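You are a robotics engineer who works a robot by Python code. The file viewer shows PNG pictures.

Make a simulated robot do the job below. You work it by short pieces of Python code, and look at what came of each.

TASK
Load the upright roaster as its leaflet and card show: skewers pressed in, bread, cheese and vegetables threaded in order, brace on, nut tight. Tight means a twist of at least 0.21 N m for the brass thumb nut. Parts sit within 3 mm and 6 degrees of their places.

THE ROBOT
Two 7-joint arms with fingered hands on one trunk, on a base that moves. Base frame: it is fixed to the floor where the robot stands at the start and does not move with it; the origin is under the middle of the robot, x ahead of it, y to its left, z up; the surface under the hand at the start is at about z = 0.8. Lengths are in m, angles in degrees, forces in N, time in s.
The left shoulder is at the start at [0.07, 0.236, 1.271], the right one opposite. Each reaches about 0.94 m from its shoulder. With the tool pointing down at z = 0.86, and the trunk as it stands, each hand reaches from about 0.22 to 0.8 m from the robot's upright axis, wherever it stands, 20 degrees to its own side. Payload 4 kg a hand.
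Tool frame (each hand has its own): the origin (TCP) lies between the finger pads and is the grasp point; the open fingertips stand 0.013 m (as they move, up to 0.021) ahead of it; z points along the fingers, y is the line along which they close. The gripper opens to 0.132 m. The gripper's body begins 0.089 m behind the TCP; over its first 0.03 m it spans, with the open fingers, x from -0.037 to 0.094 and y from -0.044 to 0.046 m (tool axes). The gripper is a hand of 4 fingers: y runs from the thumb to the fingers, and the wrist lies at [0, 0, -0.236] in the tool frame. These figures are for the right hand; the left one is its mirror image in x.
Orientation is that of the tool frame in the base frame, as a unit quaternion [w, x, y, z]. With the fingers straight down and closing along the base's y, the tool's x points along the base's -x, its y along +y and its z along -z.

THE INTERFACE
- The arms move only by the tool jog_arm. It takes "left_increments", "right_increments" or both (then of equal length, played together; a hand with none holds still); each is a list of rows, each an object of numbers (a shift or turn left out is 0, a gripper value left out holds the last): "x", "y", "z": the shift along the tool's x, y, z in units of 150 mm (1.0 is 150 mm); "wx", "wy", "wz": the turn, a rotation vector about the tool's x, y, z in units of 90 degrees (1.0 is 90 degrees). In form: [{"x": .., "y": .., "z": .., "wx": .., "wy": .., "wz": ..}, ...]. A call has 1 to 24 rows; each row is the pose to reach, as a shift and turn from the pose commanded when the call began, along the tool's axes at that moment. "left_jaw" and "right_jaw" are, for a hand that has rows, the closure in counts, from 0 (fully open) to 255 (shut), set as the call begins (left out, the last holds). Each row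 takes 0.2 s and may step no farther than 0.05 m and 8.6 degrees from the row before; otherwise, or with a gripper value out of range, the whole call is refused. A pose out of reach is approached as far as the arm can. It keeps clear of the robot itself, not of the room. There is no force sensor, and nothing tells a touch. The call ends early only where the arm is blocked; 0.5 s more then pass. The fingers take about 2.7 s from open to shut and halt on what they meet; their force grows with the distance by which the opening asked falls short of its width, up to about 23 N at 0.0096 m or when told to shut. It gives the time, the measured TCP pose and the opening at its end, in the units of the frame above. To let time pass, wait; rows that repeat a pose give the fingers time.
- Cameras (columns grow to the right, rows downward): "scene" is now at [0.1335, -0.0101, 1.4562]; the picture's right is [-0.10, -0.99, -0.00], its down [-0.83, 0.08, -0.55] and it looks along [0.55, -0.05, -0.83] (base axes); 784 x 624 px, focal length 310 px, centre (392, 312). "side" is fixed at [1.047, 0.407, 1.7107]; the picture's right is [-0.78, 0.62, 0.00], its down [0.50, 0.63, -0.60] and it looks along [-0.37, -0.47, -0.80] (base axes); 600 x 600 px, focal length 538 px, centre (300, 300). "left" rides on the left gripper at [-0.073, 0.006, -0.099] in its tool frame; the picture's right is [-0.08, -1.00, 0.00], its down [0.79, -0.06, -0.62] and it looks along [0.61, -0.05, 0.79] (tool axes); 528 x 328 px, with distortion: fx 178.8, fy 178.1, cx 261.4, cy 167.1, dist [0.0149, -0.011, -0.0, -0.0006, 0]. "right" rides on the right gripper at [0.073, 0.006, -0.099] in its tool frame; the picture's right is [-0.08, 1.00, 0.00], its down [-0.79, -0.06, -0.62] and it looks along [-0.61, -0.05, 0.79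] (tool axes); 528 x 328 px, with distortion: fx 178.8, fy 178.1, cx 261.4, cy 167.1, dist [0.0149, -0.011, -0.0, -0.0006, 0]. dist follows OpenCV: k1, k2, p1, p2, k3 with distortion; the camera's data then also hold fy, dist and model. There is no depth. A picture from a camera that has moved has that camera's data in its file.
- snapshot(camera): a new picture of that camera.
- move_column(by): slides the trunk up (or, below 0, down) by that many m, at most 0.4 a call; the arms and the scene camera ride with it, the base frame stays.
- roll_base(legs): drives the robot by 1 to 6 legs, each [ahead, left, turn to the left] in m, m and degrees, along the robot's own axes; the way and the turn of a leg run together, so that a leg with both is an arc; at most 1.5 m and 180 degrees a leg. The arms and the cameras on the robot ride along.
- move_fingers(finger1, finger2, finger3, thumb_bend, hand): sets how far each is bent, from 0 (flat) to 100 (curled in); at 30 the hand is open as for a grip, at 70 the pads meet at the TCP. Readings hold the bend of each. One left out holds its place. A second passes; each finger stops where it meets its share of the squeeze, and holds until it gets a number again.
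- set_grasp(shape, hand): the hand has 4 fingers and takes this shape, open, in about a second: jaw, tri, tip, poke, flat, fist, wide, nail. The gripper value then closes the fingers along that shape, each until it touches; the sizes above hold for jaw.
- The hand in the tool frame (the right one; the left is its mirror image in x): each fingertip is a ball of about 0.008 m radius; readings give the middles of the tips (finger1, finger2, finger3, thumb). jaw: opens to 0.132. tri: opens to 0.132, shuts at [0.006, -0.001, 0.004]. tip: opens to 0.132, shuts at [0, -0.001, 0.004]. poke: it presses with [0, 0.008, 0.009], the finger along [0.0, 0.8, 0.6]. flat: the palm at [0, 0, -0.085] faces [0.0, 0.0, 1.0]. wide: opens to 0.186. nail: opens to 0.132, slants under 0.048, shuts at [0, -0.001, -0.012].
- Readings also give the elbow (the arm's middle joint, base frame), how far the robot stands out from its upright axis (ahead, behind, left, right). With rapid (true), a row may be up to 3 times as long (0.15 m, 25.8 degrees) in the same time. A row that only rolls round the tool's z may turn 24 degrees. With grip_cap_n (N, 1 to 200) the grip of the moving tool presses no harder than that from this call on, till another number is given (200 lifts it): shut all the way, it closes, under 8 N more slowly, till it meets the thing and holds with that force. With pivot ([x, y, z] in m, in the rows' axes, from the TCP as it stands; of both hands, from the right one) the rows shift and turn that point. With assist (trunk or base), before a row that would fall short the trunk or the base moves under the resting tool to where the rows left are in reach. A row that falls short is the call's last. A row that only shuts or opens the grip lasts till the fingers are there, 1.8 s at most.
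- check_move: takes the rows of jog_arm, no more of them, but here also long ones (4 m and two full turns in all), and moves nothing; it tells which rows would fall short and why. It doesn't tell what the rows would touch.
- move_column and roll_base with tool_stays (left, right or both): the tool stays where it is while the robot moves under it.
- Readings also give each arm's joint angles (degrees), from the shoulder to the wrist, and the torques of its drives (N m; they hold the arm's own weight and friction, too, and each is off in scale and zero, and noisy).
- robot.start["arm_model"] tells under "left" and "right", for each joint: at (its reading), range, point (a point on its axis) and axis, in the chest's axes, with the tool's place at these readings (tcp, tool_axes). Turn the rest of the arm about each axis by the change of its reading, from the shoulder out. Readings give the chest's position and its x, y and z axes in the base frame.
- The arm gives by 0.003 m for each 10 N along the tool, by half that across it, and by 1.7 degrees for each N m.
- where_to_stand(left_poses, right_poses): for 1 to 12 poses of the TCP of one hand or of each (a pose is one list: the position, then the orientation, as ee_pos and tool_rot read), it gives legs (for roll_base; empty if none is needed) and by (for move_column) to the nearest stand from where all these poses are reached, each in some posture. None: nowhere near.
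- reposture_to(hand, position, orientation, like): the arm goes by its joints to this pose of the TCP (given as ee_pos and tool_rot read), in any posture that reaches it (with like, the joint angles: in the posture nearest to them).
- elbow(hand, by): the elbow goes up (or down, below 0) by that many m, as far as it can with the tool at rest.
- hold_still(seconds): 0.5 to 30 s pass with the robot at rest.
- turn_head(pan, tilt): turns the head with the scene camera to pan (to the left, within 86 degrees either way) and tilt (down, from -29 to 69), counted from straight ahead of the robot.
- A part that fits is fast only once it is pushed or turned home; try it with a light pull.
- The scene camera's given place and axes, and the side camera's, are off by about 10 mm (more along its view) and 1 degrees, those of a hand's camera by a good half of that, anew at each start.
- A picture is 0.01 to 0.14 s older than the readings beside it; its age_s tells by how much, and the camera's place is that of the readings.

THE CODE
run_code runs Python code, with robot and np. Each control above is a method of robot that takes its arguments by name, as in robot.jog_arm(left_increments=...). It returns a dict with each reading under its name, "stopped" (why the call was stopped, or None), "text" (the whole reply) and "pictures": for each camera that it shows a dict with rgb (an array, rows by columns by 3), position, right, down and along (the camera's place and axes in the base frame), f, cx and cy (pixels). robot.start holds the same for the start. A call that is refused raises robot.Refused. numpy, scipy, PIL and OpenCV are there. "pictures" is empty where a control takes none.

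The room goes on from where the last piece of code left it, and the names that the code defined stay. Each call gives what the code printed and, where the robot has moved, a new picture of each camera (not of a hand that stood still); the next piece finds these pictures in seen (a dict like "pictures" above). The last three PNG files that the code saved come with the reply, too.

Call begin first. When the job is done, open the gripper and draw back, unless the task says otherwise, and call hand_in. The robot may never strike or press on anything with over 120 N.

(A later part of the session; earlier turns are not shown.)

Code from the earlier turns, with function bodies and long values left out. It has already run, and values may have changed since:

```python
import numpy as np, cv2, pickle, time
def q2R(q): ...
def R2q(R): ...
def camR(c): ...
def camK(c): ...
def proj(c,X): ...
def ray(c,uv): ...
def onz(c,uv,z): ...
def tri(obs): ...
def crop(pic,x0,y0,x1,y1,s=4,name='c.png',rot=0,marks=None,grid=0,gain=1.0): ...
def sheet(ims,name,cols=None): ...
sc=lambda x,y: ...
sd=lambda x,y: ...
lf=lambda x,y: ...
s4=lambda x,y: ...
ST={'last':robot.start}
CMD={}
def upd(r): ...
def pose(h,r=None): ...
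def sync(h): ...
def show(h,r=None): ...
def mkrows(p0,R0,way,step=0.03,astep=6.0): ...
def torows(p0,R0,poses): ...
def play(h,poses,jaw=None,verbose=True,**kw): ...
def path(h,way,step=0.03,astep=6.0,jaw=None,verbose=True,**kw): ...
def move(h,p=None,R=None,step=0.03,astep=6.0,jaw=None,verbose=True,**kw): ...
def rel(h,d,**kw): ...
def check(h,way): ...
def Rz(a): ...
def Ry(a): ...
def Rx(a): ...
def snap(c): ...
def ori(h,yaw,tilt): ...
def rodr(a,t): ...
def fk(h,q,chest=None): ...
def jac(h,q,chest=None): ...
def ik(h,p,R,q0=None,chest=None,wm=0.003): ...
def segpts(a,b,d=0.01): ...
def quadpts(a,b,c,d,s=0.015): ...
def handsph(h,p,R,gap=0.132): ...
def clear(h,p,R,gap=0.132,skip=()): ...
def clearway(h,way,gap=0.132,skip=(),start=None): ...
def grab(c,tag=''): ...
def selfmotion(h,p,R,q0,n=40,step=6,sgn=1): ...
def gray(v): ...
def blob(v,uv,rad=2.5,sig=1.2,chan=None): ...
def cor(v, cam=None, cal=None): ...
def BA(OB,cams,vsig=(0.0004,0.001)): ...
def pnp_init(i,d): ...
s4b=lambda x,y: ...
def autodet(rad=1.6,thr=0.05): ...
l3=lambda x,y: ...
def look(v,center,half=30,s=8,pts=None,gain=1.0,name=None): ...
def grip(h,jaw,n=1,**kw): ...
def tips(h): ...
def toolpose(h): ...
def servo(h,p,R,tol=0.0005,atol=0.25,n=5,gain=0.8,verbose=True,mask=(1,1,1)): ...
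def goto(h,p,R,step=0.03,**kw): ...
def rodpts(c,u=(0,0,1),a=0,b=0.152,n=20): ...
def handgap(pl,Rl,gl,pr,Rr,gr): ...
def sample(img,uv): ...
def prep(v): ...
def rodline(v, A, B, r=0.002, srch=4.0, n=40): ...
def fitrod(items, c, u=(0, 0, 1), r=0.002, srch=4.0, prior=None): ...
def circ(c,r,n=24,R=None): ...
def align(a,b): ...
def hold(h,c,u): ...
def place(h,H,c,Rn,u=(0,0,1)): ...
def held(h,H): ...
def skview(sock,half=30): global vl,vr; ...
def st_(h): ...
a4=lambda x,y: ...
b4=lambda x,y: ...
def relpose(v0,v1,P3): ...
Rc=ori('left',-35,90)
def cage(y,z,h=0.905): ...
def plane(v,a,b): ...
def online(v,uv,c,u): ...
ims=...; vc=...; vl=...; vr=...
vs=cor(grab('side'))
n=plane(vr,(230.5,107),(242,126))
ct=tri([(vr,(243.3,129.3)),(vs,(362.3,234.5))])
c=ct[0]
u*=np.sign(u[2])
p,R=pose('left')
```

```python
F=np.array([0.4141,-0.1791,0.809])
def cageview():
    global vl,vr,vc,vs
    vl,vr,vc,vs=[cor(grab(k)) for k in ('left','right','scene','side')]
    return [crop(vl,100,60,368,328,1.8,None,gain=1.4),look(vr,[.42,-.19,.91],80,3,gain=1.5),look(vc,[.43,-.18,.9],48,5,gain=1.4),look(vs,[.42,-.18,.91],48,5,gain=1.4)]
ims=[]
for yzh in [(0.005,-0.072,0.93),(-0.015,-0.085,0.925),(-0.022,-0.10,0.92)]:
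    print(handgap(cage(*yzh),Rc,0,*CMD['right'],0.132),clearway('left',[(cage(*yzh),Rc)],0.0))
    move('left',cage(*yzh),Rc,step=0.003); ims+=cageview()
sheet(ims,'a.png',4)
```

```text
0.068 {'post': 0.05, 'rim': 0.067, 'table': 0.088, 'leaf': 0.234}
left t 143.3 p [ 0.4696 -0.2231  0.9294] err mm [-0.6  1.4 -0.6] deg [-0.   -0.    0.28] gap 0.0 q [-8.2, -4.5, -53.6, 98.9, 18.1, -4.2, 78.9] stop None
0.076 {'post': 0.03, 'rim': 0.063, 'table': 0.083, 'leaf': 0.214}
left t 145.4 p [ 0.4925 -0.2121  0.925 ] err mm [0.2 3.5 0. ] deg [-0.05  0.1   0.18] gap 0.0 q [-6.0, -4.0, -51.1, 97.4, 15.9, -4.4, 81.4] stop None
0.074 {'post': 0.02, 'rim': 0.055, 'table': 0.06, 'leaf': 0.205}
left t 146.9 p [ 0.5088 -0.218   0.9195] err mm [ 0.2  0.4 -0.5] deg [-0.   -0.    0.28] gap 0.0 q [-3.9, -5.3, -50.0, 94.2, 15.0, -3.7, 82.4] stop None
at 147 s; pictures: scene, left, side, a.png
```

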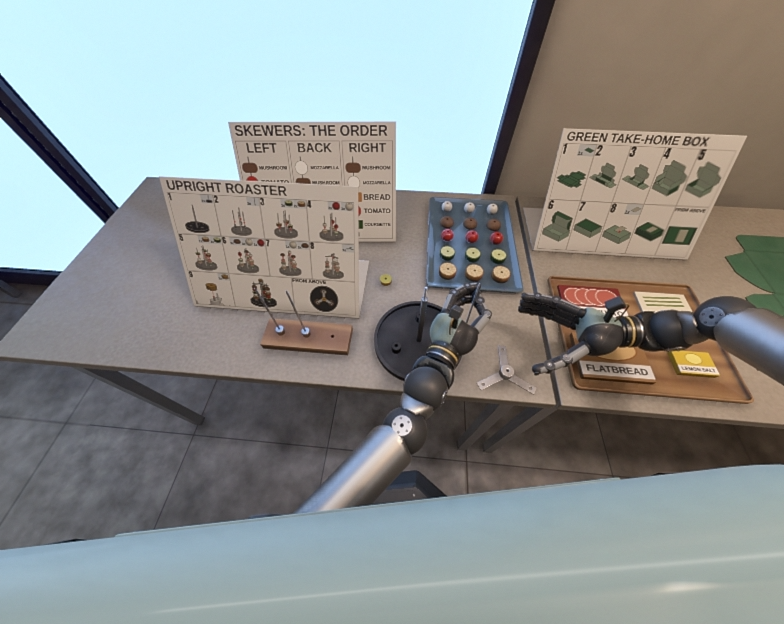

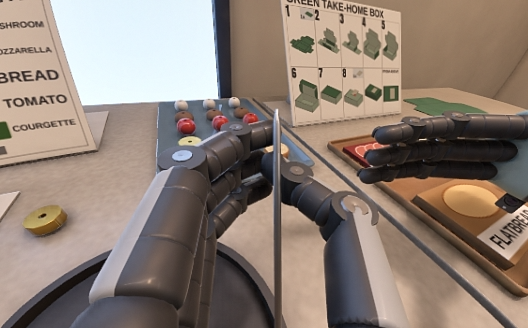

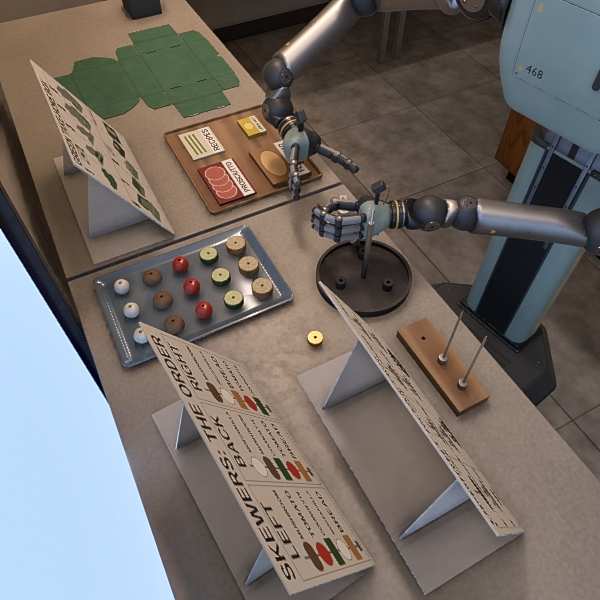

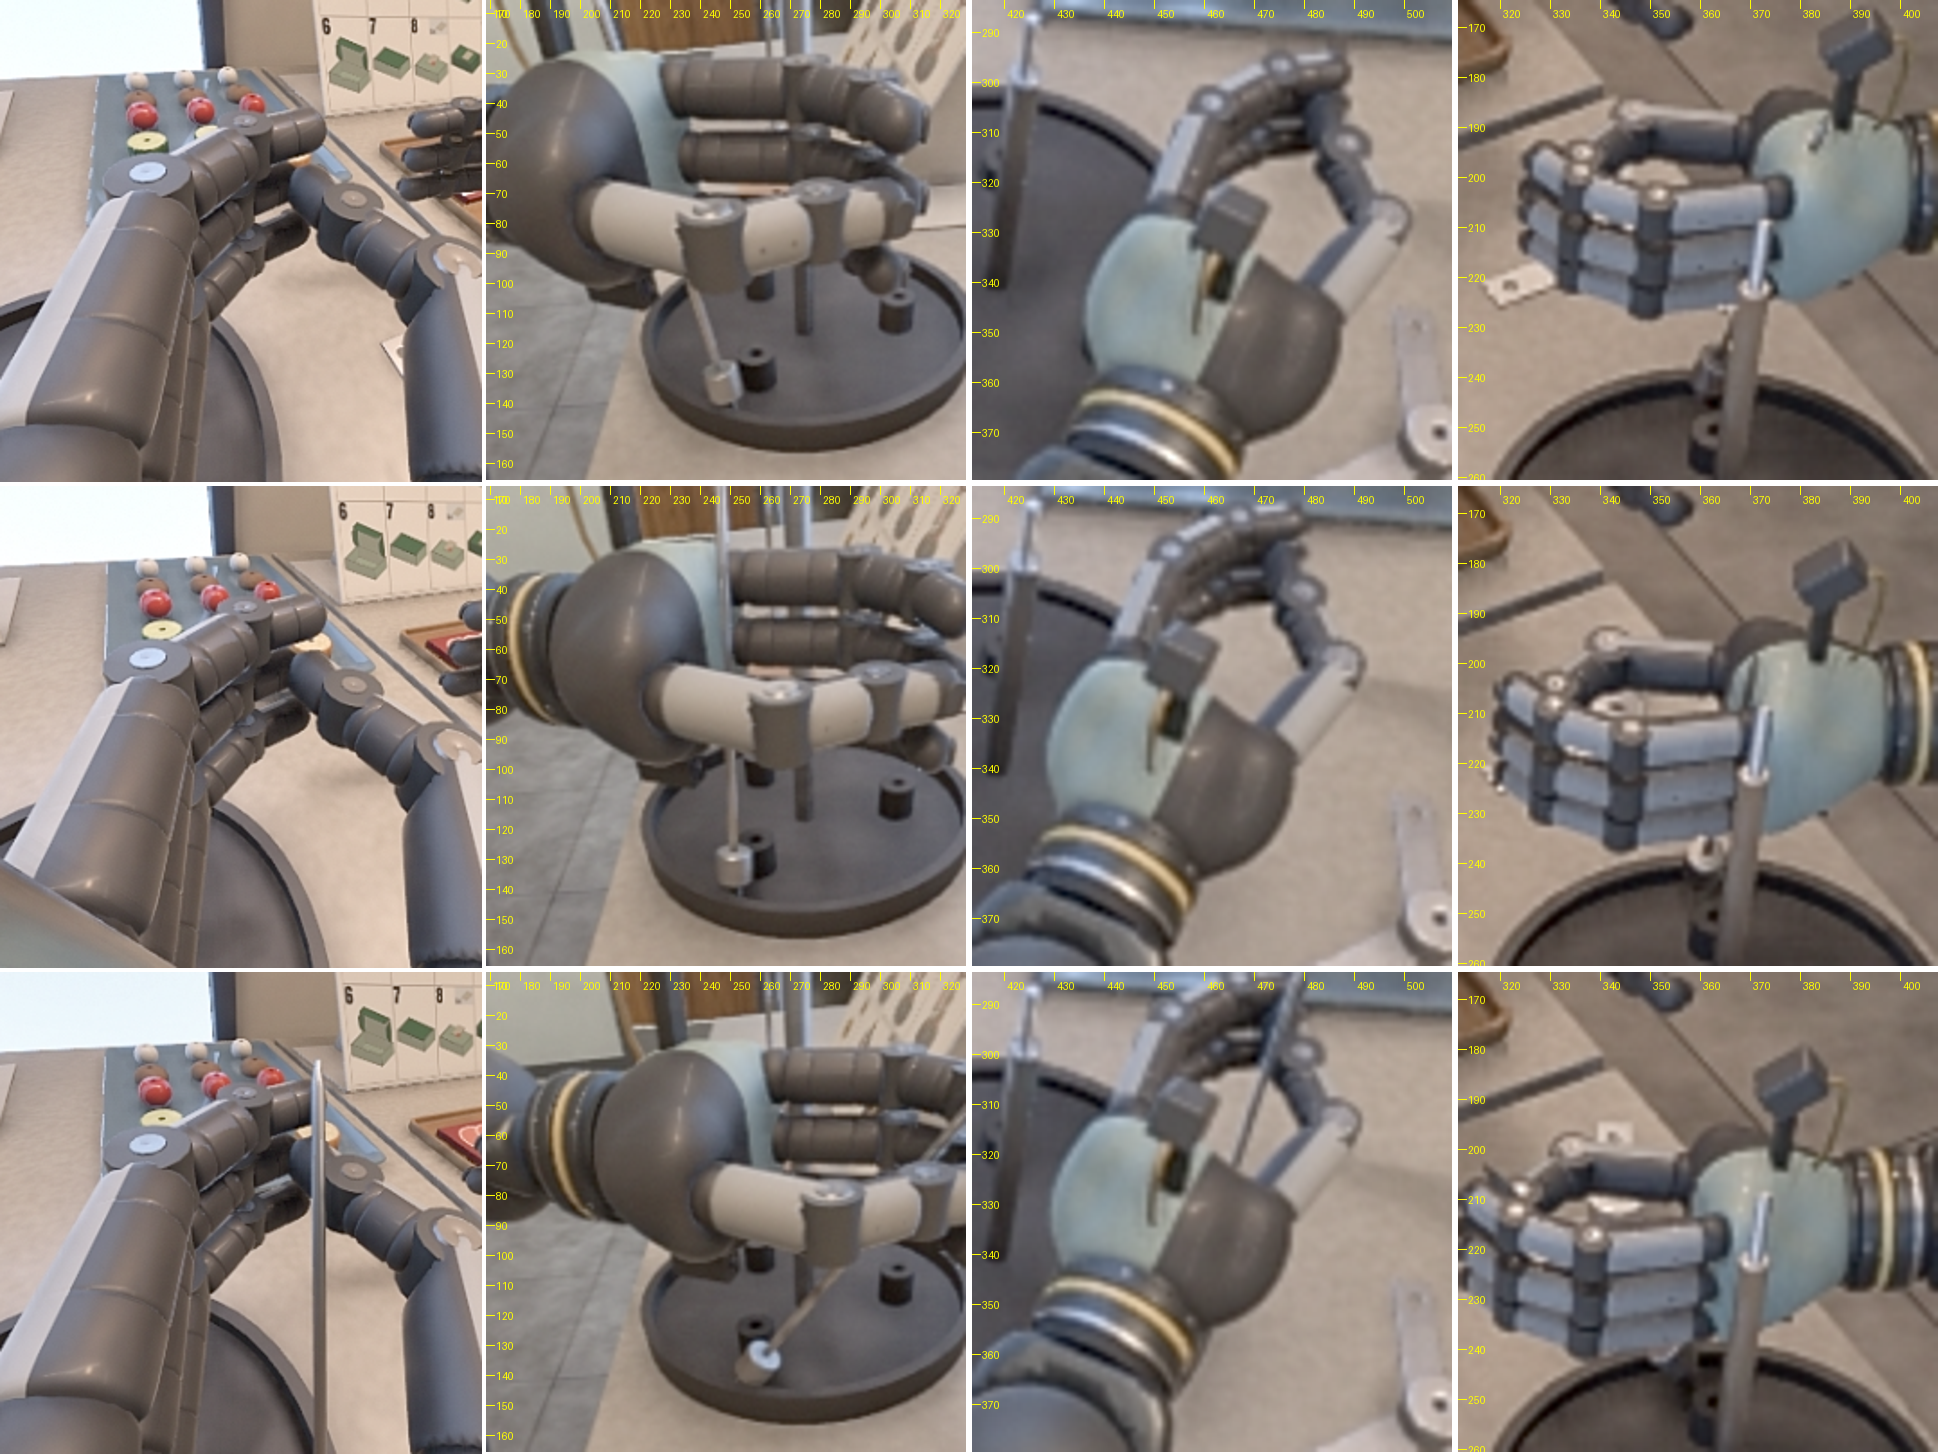

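```python
ims=[]
for yzh in [(-0.012,-0.075,0.903),(-0.004,-0.048,0.888)]:
    print(handgap(cage(*yzh),Rc,0,*CMD['right'],0.132),clearway('left',[(cage(*yzh),Rc)],0.0))
    move('left',cage(*yzh),Rc,step=0.003); ims+=cageview()
sheet(ims,'a.png',4)
```

```text
0.083 {'post': 0.024, 'rim': 0.042, 'table': 0.061, 'leaf': 0.208}
left t 149.4 p [ 0.4822 -0.2089  0.9022] err mm [-0.2  3.4 -0.8] deg [-0.   -0.    0.13] gap 0.0 q [-7.3, -3.3, -51.0, 95.3, 15.6, -0.9, 81.7] stop None
0.093 {'rim': 0.026, 'post': 0.035, 'table': 0.046, 'leaf': 0.213}
left t 152.1 p [ 0.456  -0.2022  0.8882] err mm [0.3 1.2 0.2] deg [-0.05  0.1   0.18] gap 0.0 q [-10.7, -1.4, -52.0, 96.4, 16.3, 2.0, 80.9] stop None
at 152 s; pictures: scene, left, side, a.png
```

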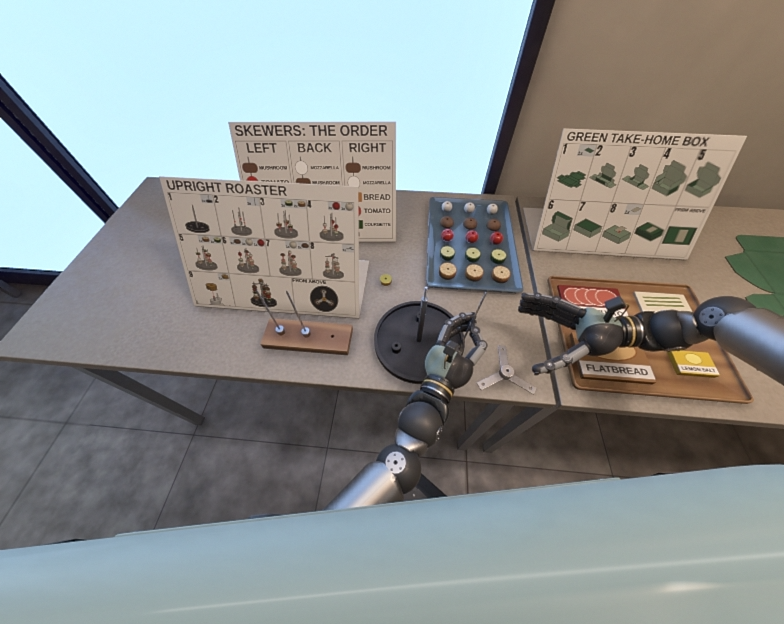

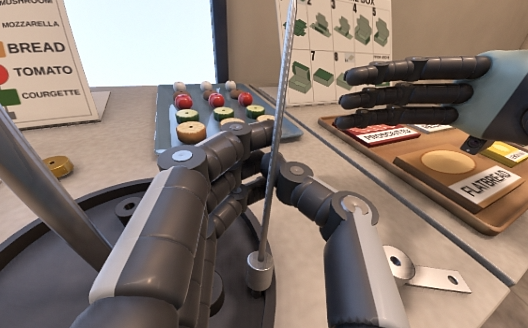

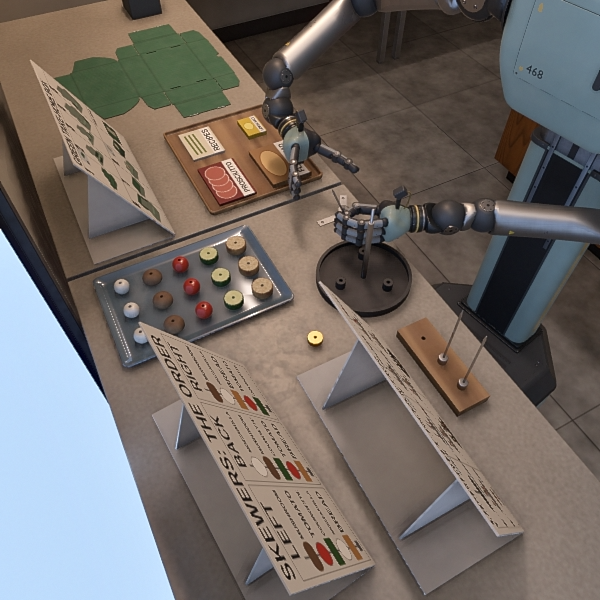

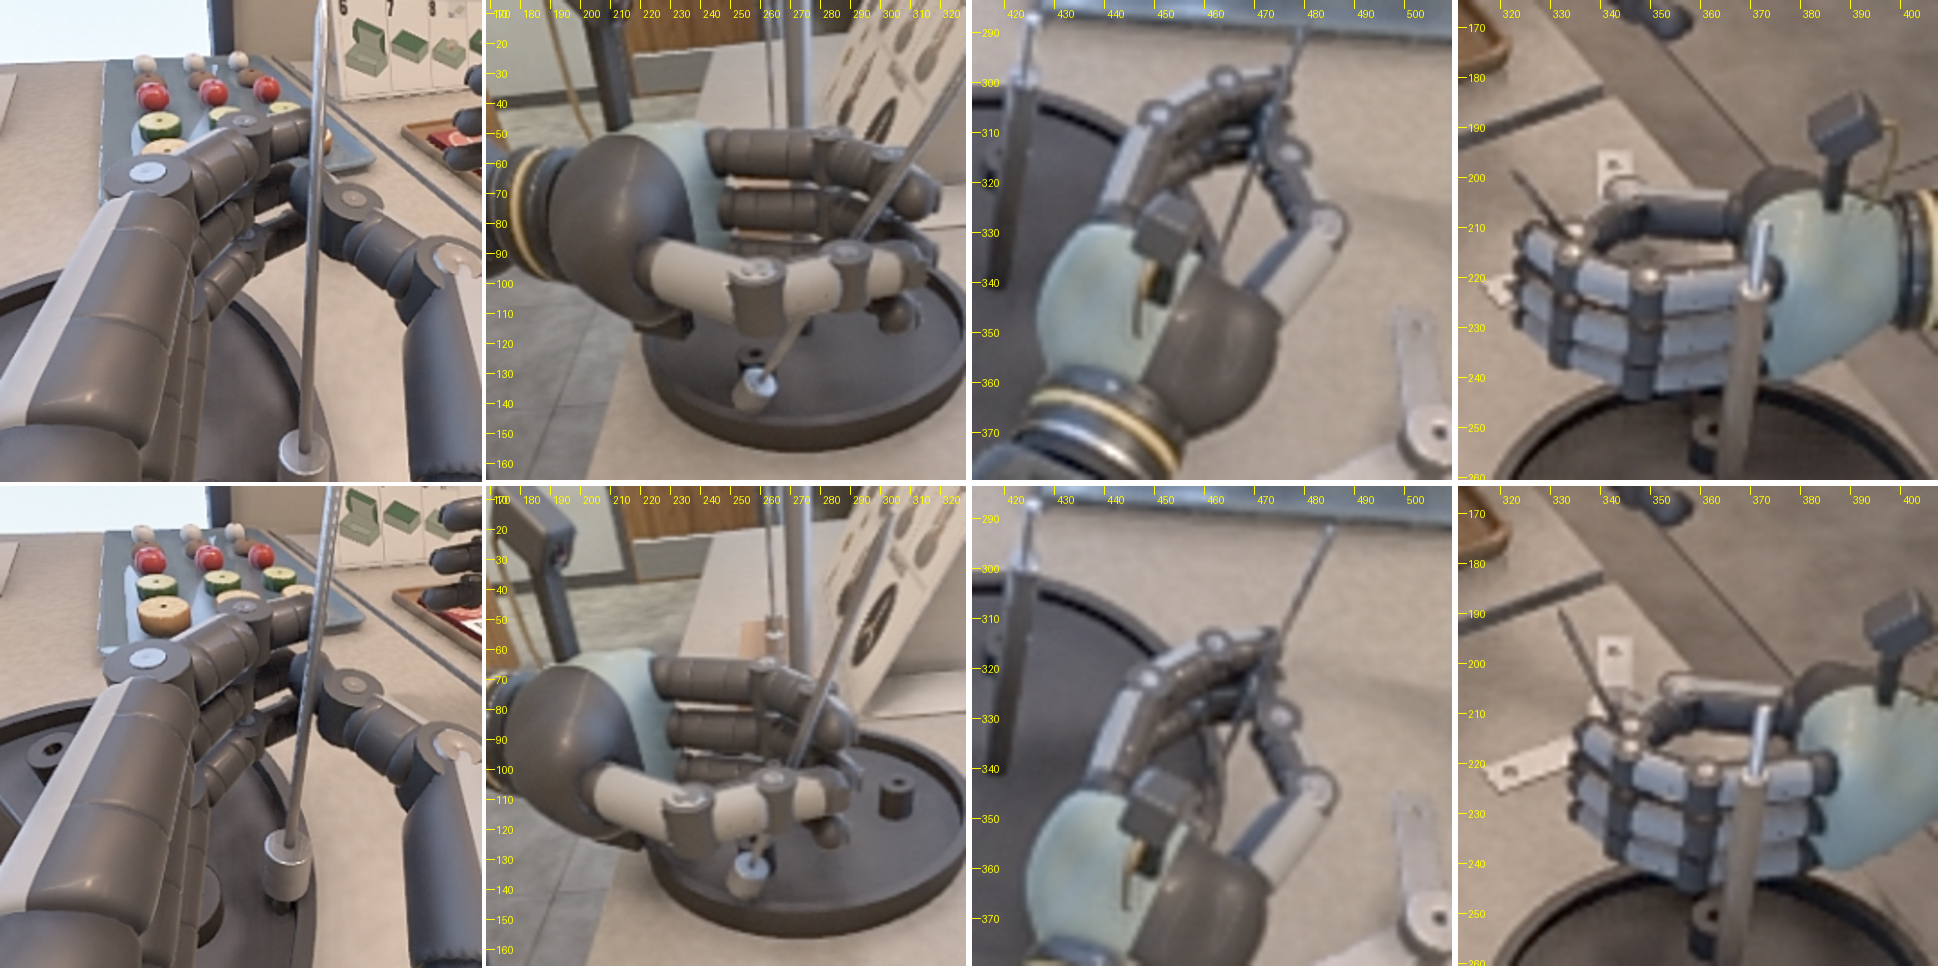

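```python
move('left',cage(-0.002,-0.040,0.886),Rc,step=0.002)
ims=cageview(); VC=(vl,vr,vc,vs)
sheet(ims,'a.png',4)
rel('right',[0.0,-0.03,0.07])
upd(robot.set_grasp(shape='tip',hand='right')); tips('right')
ims=[]
for j in [160,197,225,245]:
    grip('right',j); tips('right'); ims.append(crop(grab('right','fing'),100,40,480,328,2,None))
sheet(ims,'b.png',2)
```

```text
left t 153.3 p [ 0.4477 -0.1988  0.8859] err mm [-0.3  1.6 -0.1] deg [-0.02 -0.08  0.1 ] gap 0.0 q [-11.7, -0.6, -52.2, 97.2, 16.5, 2.5, 80.7] stop None
right t 155.0 p [ 0.4087 -0.3422  0.9795] err mm [-1.3  2.8 -0.5] deg [-0.07  0.12  0.14] gap 0.1319 q [-21.4, 76.1, 5.1, 94.7, -53.2, 63.9, 110.7] stop None
right gap 0.132 bend [3.0, 30.0, 3.0, 26.0] tips [[23.0, 101.2, -10.5], [-0.4, 73.8, 5.6], [-23.2, 101.3, -10.1], [0.0, -76.2, 4.1]]
right gap 0.0497 bend [0.0, 56.0, 0.0, 54.0] tips [[22.7, 102.8, -12.6], [0.3, 32.0, 4.9], [-22.9, 103.5, -13.0], [-0.5, -35.5, 3.7]]
right gap 0.0291 bend [0.0, 62.0, 0.0, 61.0] tips [[23.2, 101.8, -12.1], [-0.3, 21.2, 5.3], [-22.8, 102.0, -12.0], [-0.2, -24.6, 4.1]]
right gap 0.0137 bend [4.0, 69.0, 4.0, 66.0] tips [[22.9, 99.3, -9.3], [-0.4, 10.7, 4.3], [-23.0, 97.7, -9.1], [0.2, -15.5, 2.4]]
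right gap 0.007 bend [4.0, 71.0, 4.0, 68.0] tips [[22.9, 99.3, -9.3], [0.6, 6.0, 3.4], [-23.1, 98.9, -8.7], [0.3, -10.7, 2.3]]
at 162 s; pictures: scene, right, left, side, a.png, b.png
```

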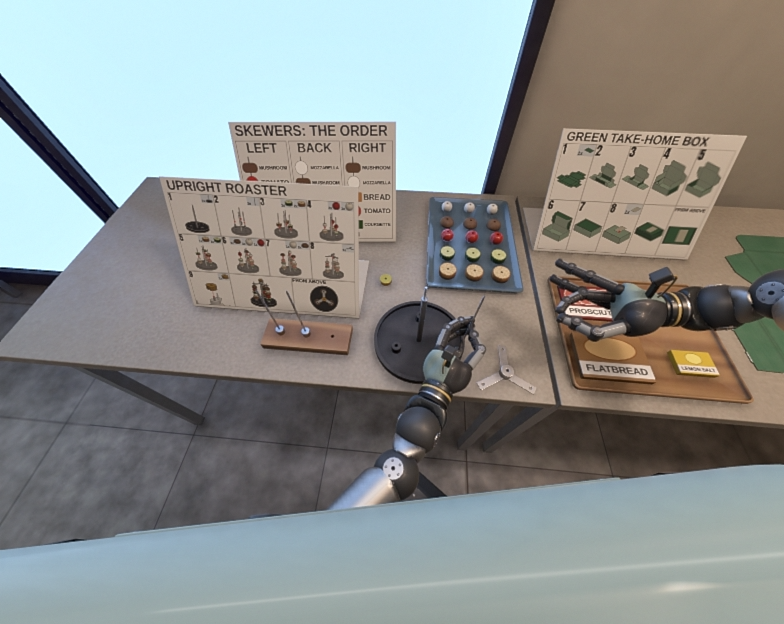

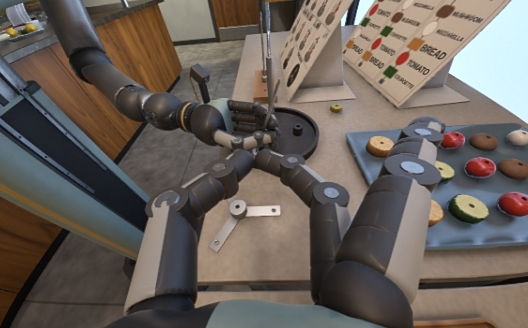

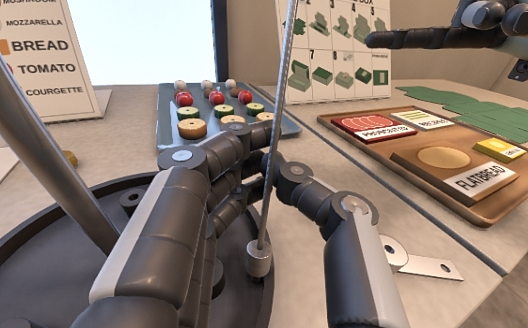

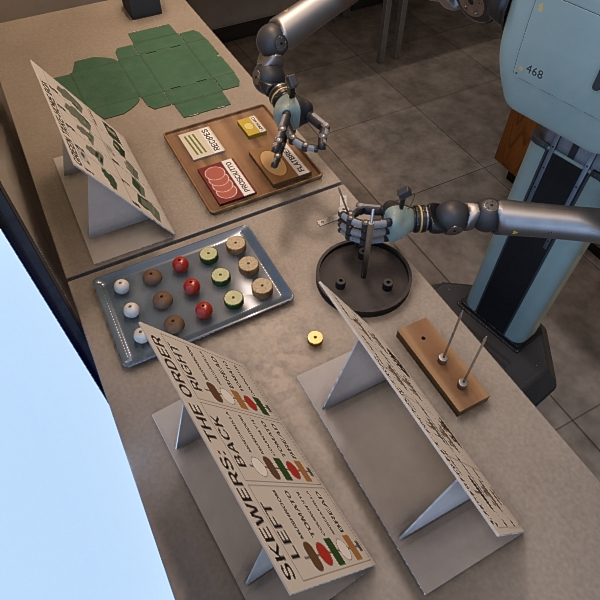

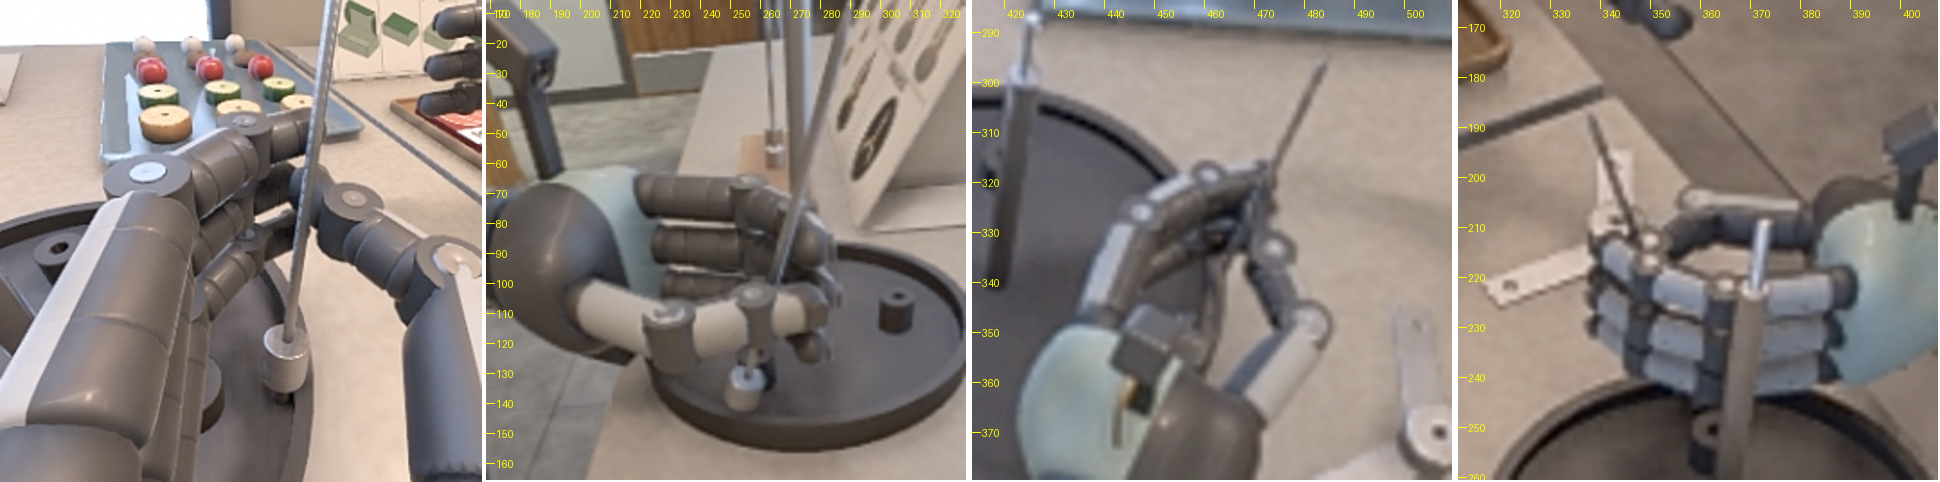

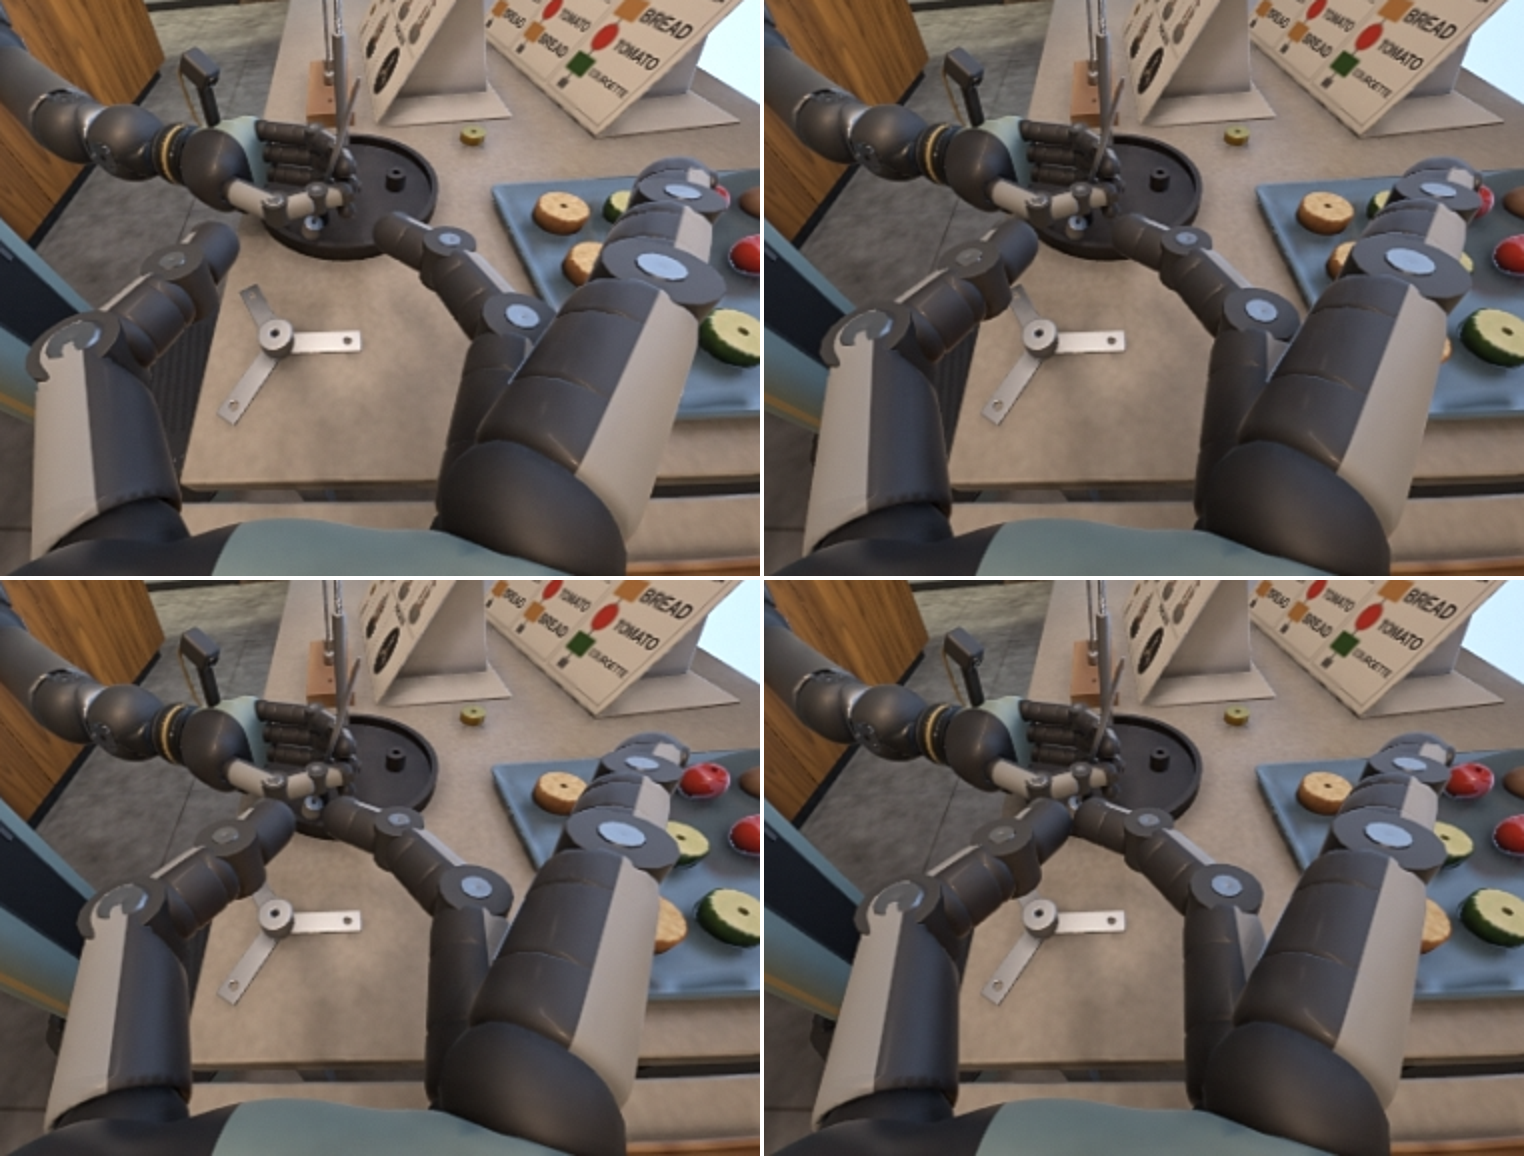

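```python
grip('right',190); tips('right')
vl,vr,vc,vs=[cor(grab(k)) for k in ('left','right','scene','side')]
tp=tri([(vc,(484,295.5)),(vs,(338,187))]); ct=tri([(vl,(259,246.5)),(VC[1],(255,131))]); print(tp,ct)
u=(tp[0]-ct[0]); print(np.linalg.norm(u)); u/=np.linalg.norm(u)
c,u=fitrod([(vl,0.005,0.14),(VC[1],0.08,0.14),(vr,0.085,0.14),(vs,0.095,0.14),(vc,0.095,0.14)],ct[0],u,srch=3)
M=np.vstack([rodpts(c,u,-0.032,0.152,24)])
sheet([look(vl,c+u*.07,130,2.5,M),look(vr,c+u*.1,40,8,M,gain=1.3),look(vs,c+u*.11,33,10,M),look(vc,c+u*.11,33,10,M)],'a.png',2)
def handsph(h,p,R,gap=0.132):
    s=[]; m=1 if h=='right' else -1; shape=ST['last'][h+'_shape']
    for x in (-0.02,0.02):
        for y in (-0.025,0.025):
            for z in (-0.105,-0.13): s.append((x,y,z,0.022))
    for z in (-0.16,-0.18,-0.2): s.append((0,0,z,0.04))
    s+=[(0,0,-0.236,0.06),(m*0.078,0.006,-0.108,0.022),(m*0.055,0.006,-0.115,0.018),(m*0.07,0.006,-0.14,0.015),(-m*0.035,-0.015,-0.11,0.015)]
    for x,sg in ((m*0.023,1),(0,1),(-m*0.023,1),(0,-1)):
        g=gap/2+0.008; mid=0.040+0.38*(g-0.008); zt=0.005; zm=-0.035
        if x!=0 and (shape in('tip','nail') or (shape=='tri' and x*m<0)): g=0.103; mid=0.072; zt=-0.011; zm=-0.05
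        for t in np.linspace(0,1,5):
            s.append((x,sg*(0.03+(mid-0.03)*t),-0.095+(zm+0.095)*t,0.012))
            s.append((x,sg*(mid+(g-mid)*t),zm+(zt-zm)*t,0.012-0.003*t))
    s=np.array(s); return p+s[:,:3]@R.T, s[:,3]
GP=np.array([0,-0.002,0.003])
Rp=align([0,0,-1],-u)@ori('right',95,0); pp=c+u*0.124-Rp@GP
way=[(pp+u*0.06+[0,-0.05,0.02],Rp),(pp+u*0.05,Rp),(pp,Rp)]
print(clearway('right',way,0.035)); print(check('right',way+[([0.432,-0.146,0.99],ori('right',95,0))]))
print([handgap(*CMD['left'],0,p,R,0.035) for p,R in mkrows(*CMD['right'],way,0.04,12)])
```

```text
right gap 0.0337 bend [1.0, 60.0, 1.0, 60.0] tips [[22.9, 102.8, -10.9], [0.2, 24.8, 5.8], [-22.6, 102.1, -10.6], [0.1, -25.8, 4.2]]
(array([ 0.4595, -0.2121,  0.9805]), [[-0.0, 0.0], [-0.0, -0.0]]) (array([ 0.4218, -0.1814,  0.8387]), [[0.6, 0.8], [0.4, -0.2]])
0.1498865549726469
rod at [ 0.4222 -0.1813  0.8387] lean deg [ 15.1  -12.92] res [-0.2 -1.3 -0.1 -2.5 -0.5  0.2 -0.9 -1.   1.1  0.5] score [0.36, 0.31, 0.23, 0.74, 0.57]
{'post': 0.06, 'rim': 0.118, 'table': 0.131, 'leaf': 0.198}
every row is in reach
right fingertips at the last pose, as now bent (base frame): [[0.53, -0.113, 1.002], [0.455, -0.143, 0.986], [0.534, -0.159, 1.002], [0.404, -0.147, 0.987]]
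[0.13, 0.129, 0.125, 0.121, 0.121, 0.122, 0.098, 0.076, 0.052, 0.027]
at 163 s; pictures: scene, right, side, a.png
```

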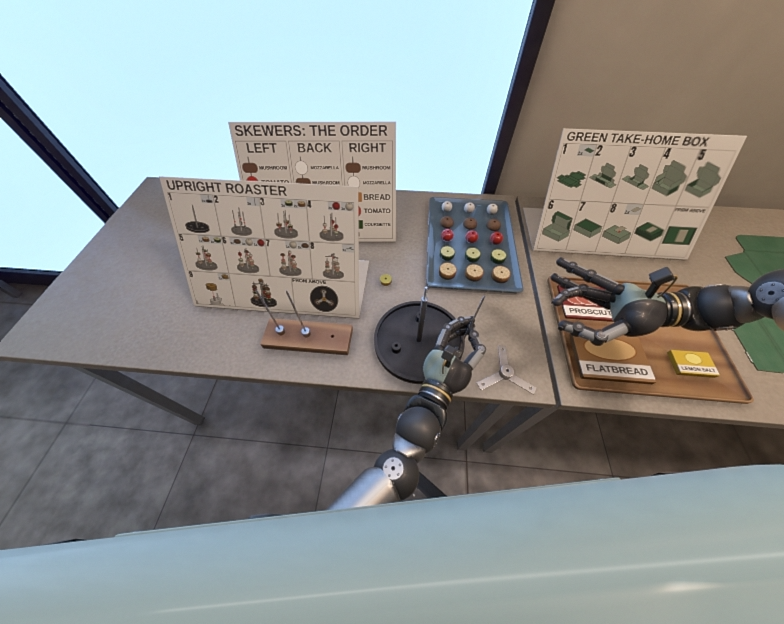

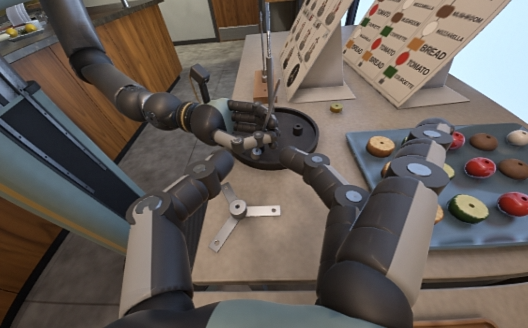

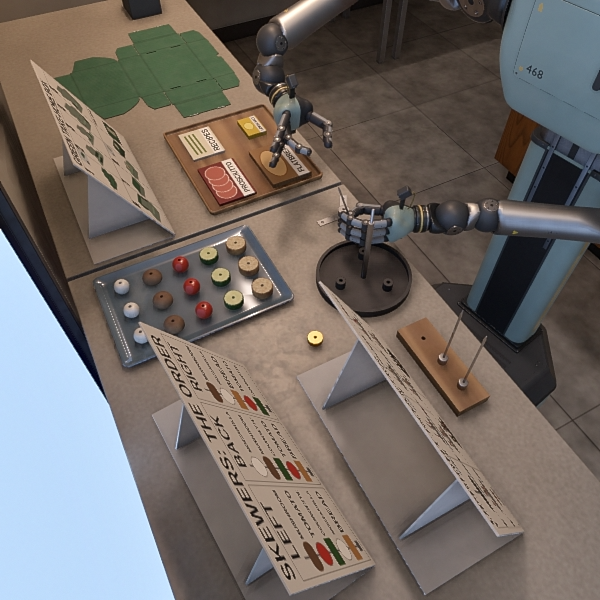

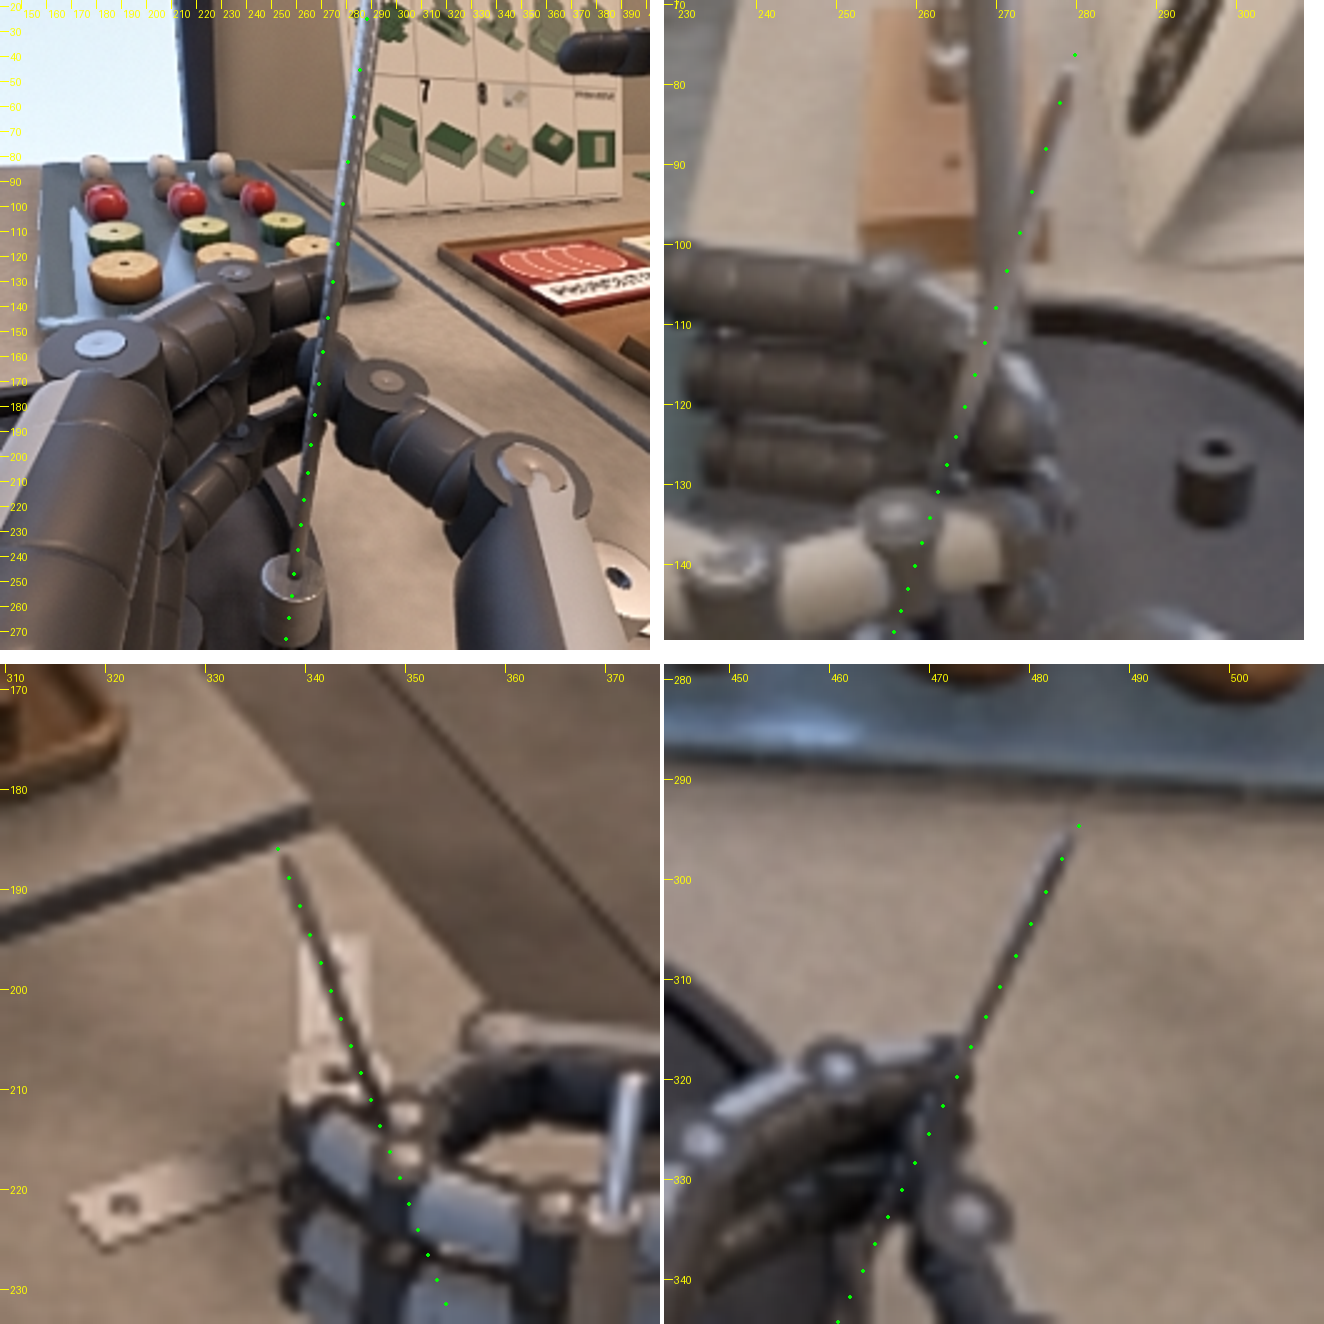

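```python
path('right',way[:2],step=0.02,astep=5); servo('right',*way[1],n=2)
move('right',CMD['right'][0]-u*0.05,None,step=0.008); servo('right',pp,Rp,n=2,gain=0.6)
vl,vr,vc,vs=[cor(grab(k)) for k in ('left','right','scene','side')]
def tipball(h): 
    p,R=pose(h); return p+np.array(ST['last'][h+'_fingertips'])@R.T
M=np.vstack([rodpts(c,u,-0.032,0.150,24),tipball('right')])
sheet([crop(vl,220,0,360,100,6,None,marks=proj(vl,M),grid=10,gain=1.3),look(vr,c+u*.12,50,6,M,gain=1.3),look(vs,c+u*.11,33,10,M),look(vc,c+u*.11,33,10,M)],'a.png',2)
```

```text
right t 167.4 p [ 0.468  -0.2158  1.0077] err mm [-0.2  3.   2.2] deg [ 0.1   0.21 -0.14] gap 0.0339 q [116.1, 44.4, -119.0, 104.2, -72.8, 34.2, 143.4] stop None
right servo it 1 err mm [-1.4  2.1 -0.7] deg [ 0.11 -0.13 -0.1 ] cmd off [ 0.4 -0.2 -1.6]
right t 170.5 p [ 0.4525 -0.2063  0.9573] err mm [-3.6  2.   0.7] deg [ 0.28 -0.03 -0.29] gap 0.0339 q [110.7, 45.1, -119.9, 107.6, -67.4, 27.9, 146.6] stop None
right servo it 1 err mm [-0.9  0.3  0.7] deg [-0.16  0.14  0.38] cmd off [ 2.  -1.  -0.7]
at 172 s; pictures: scene, right, side, a.png
```

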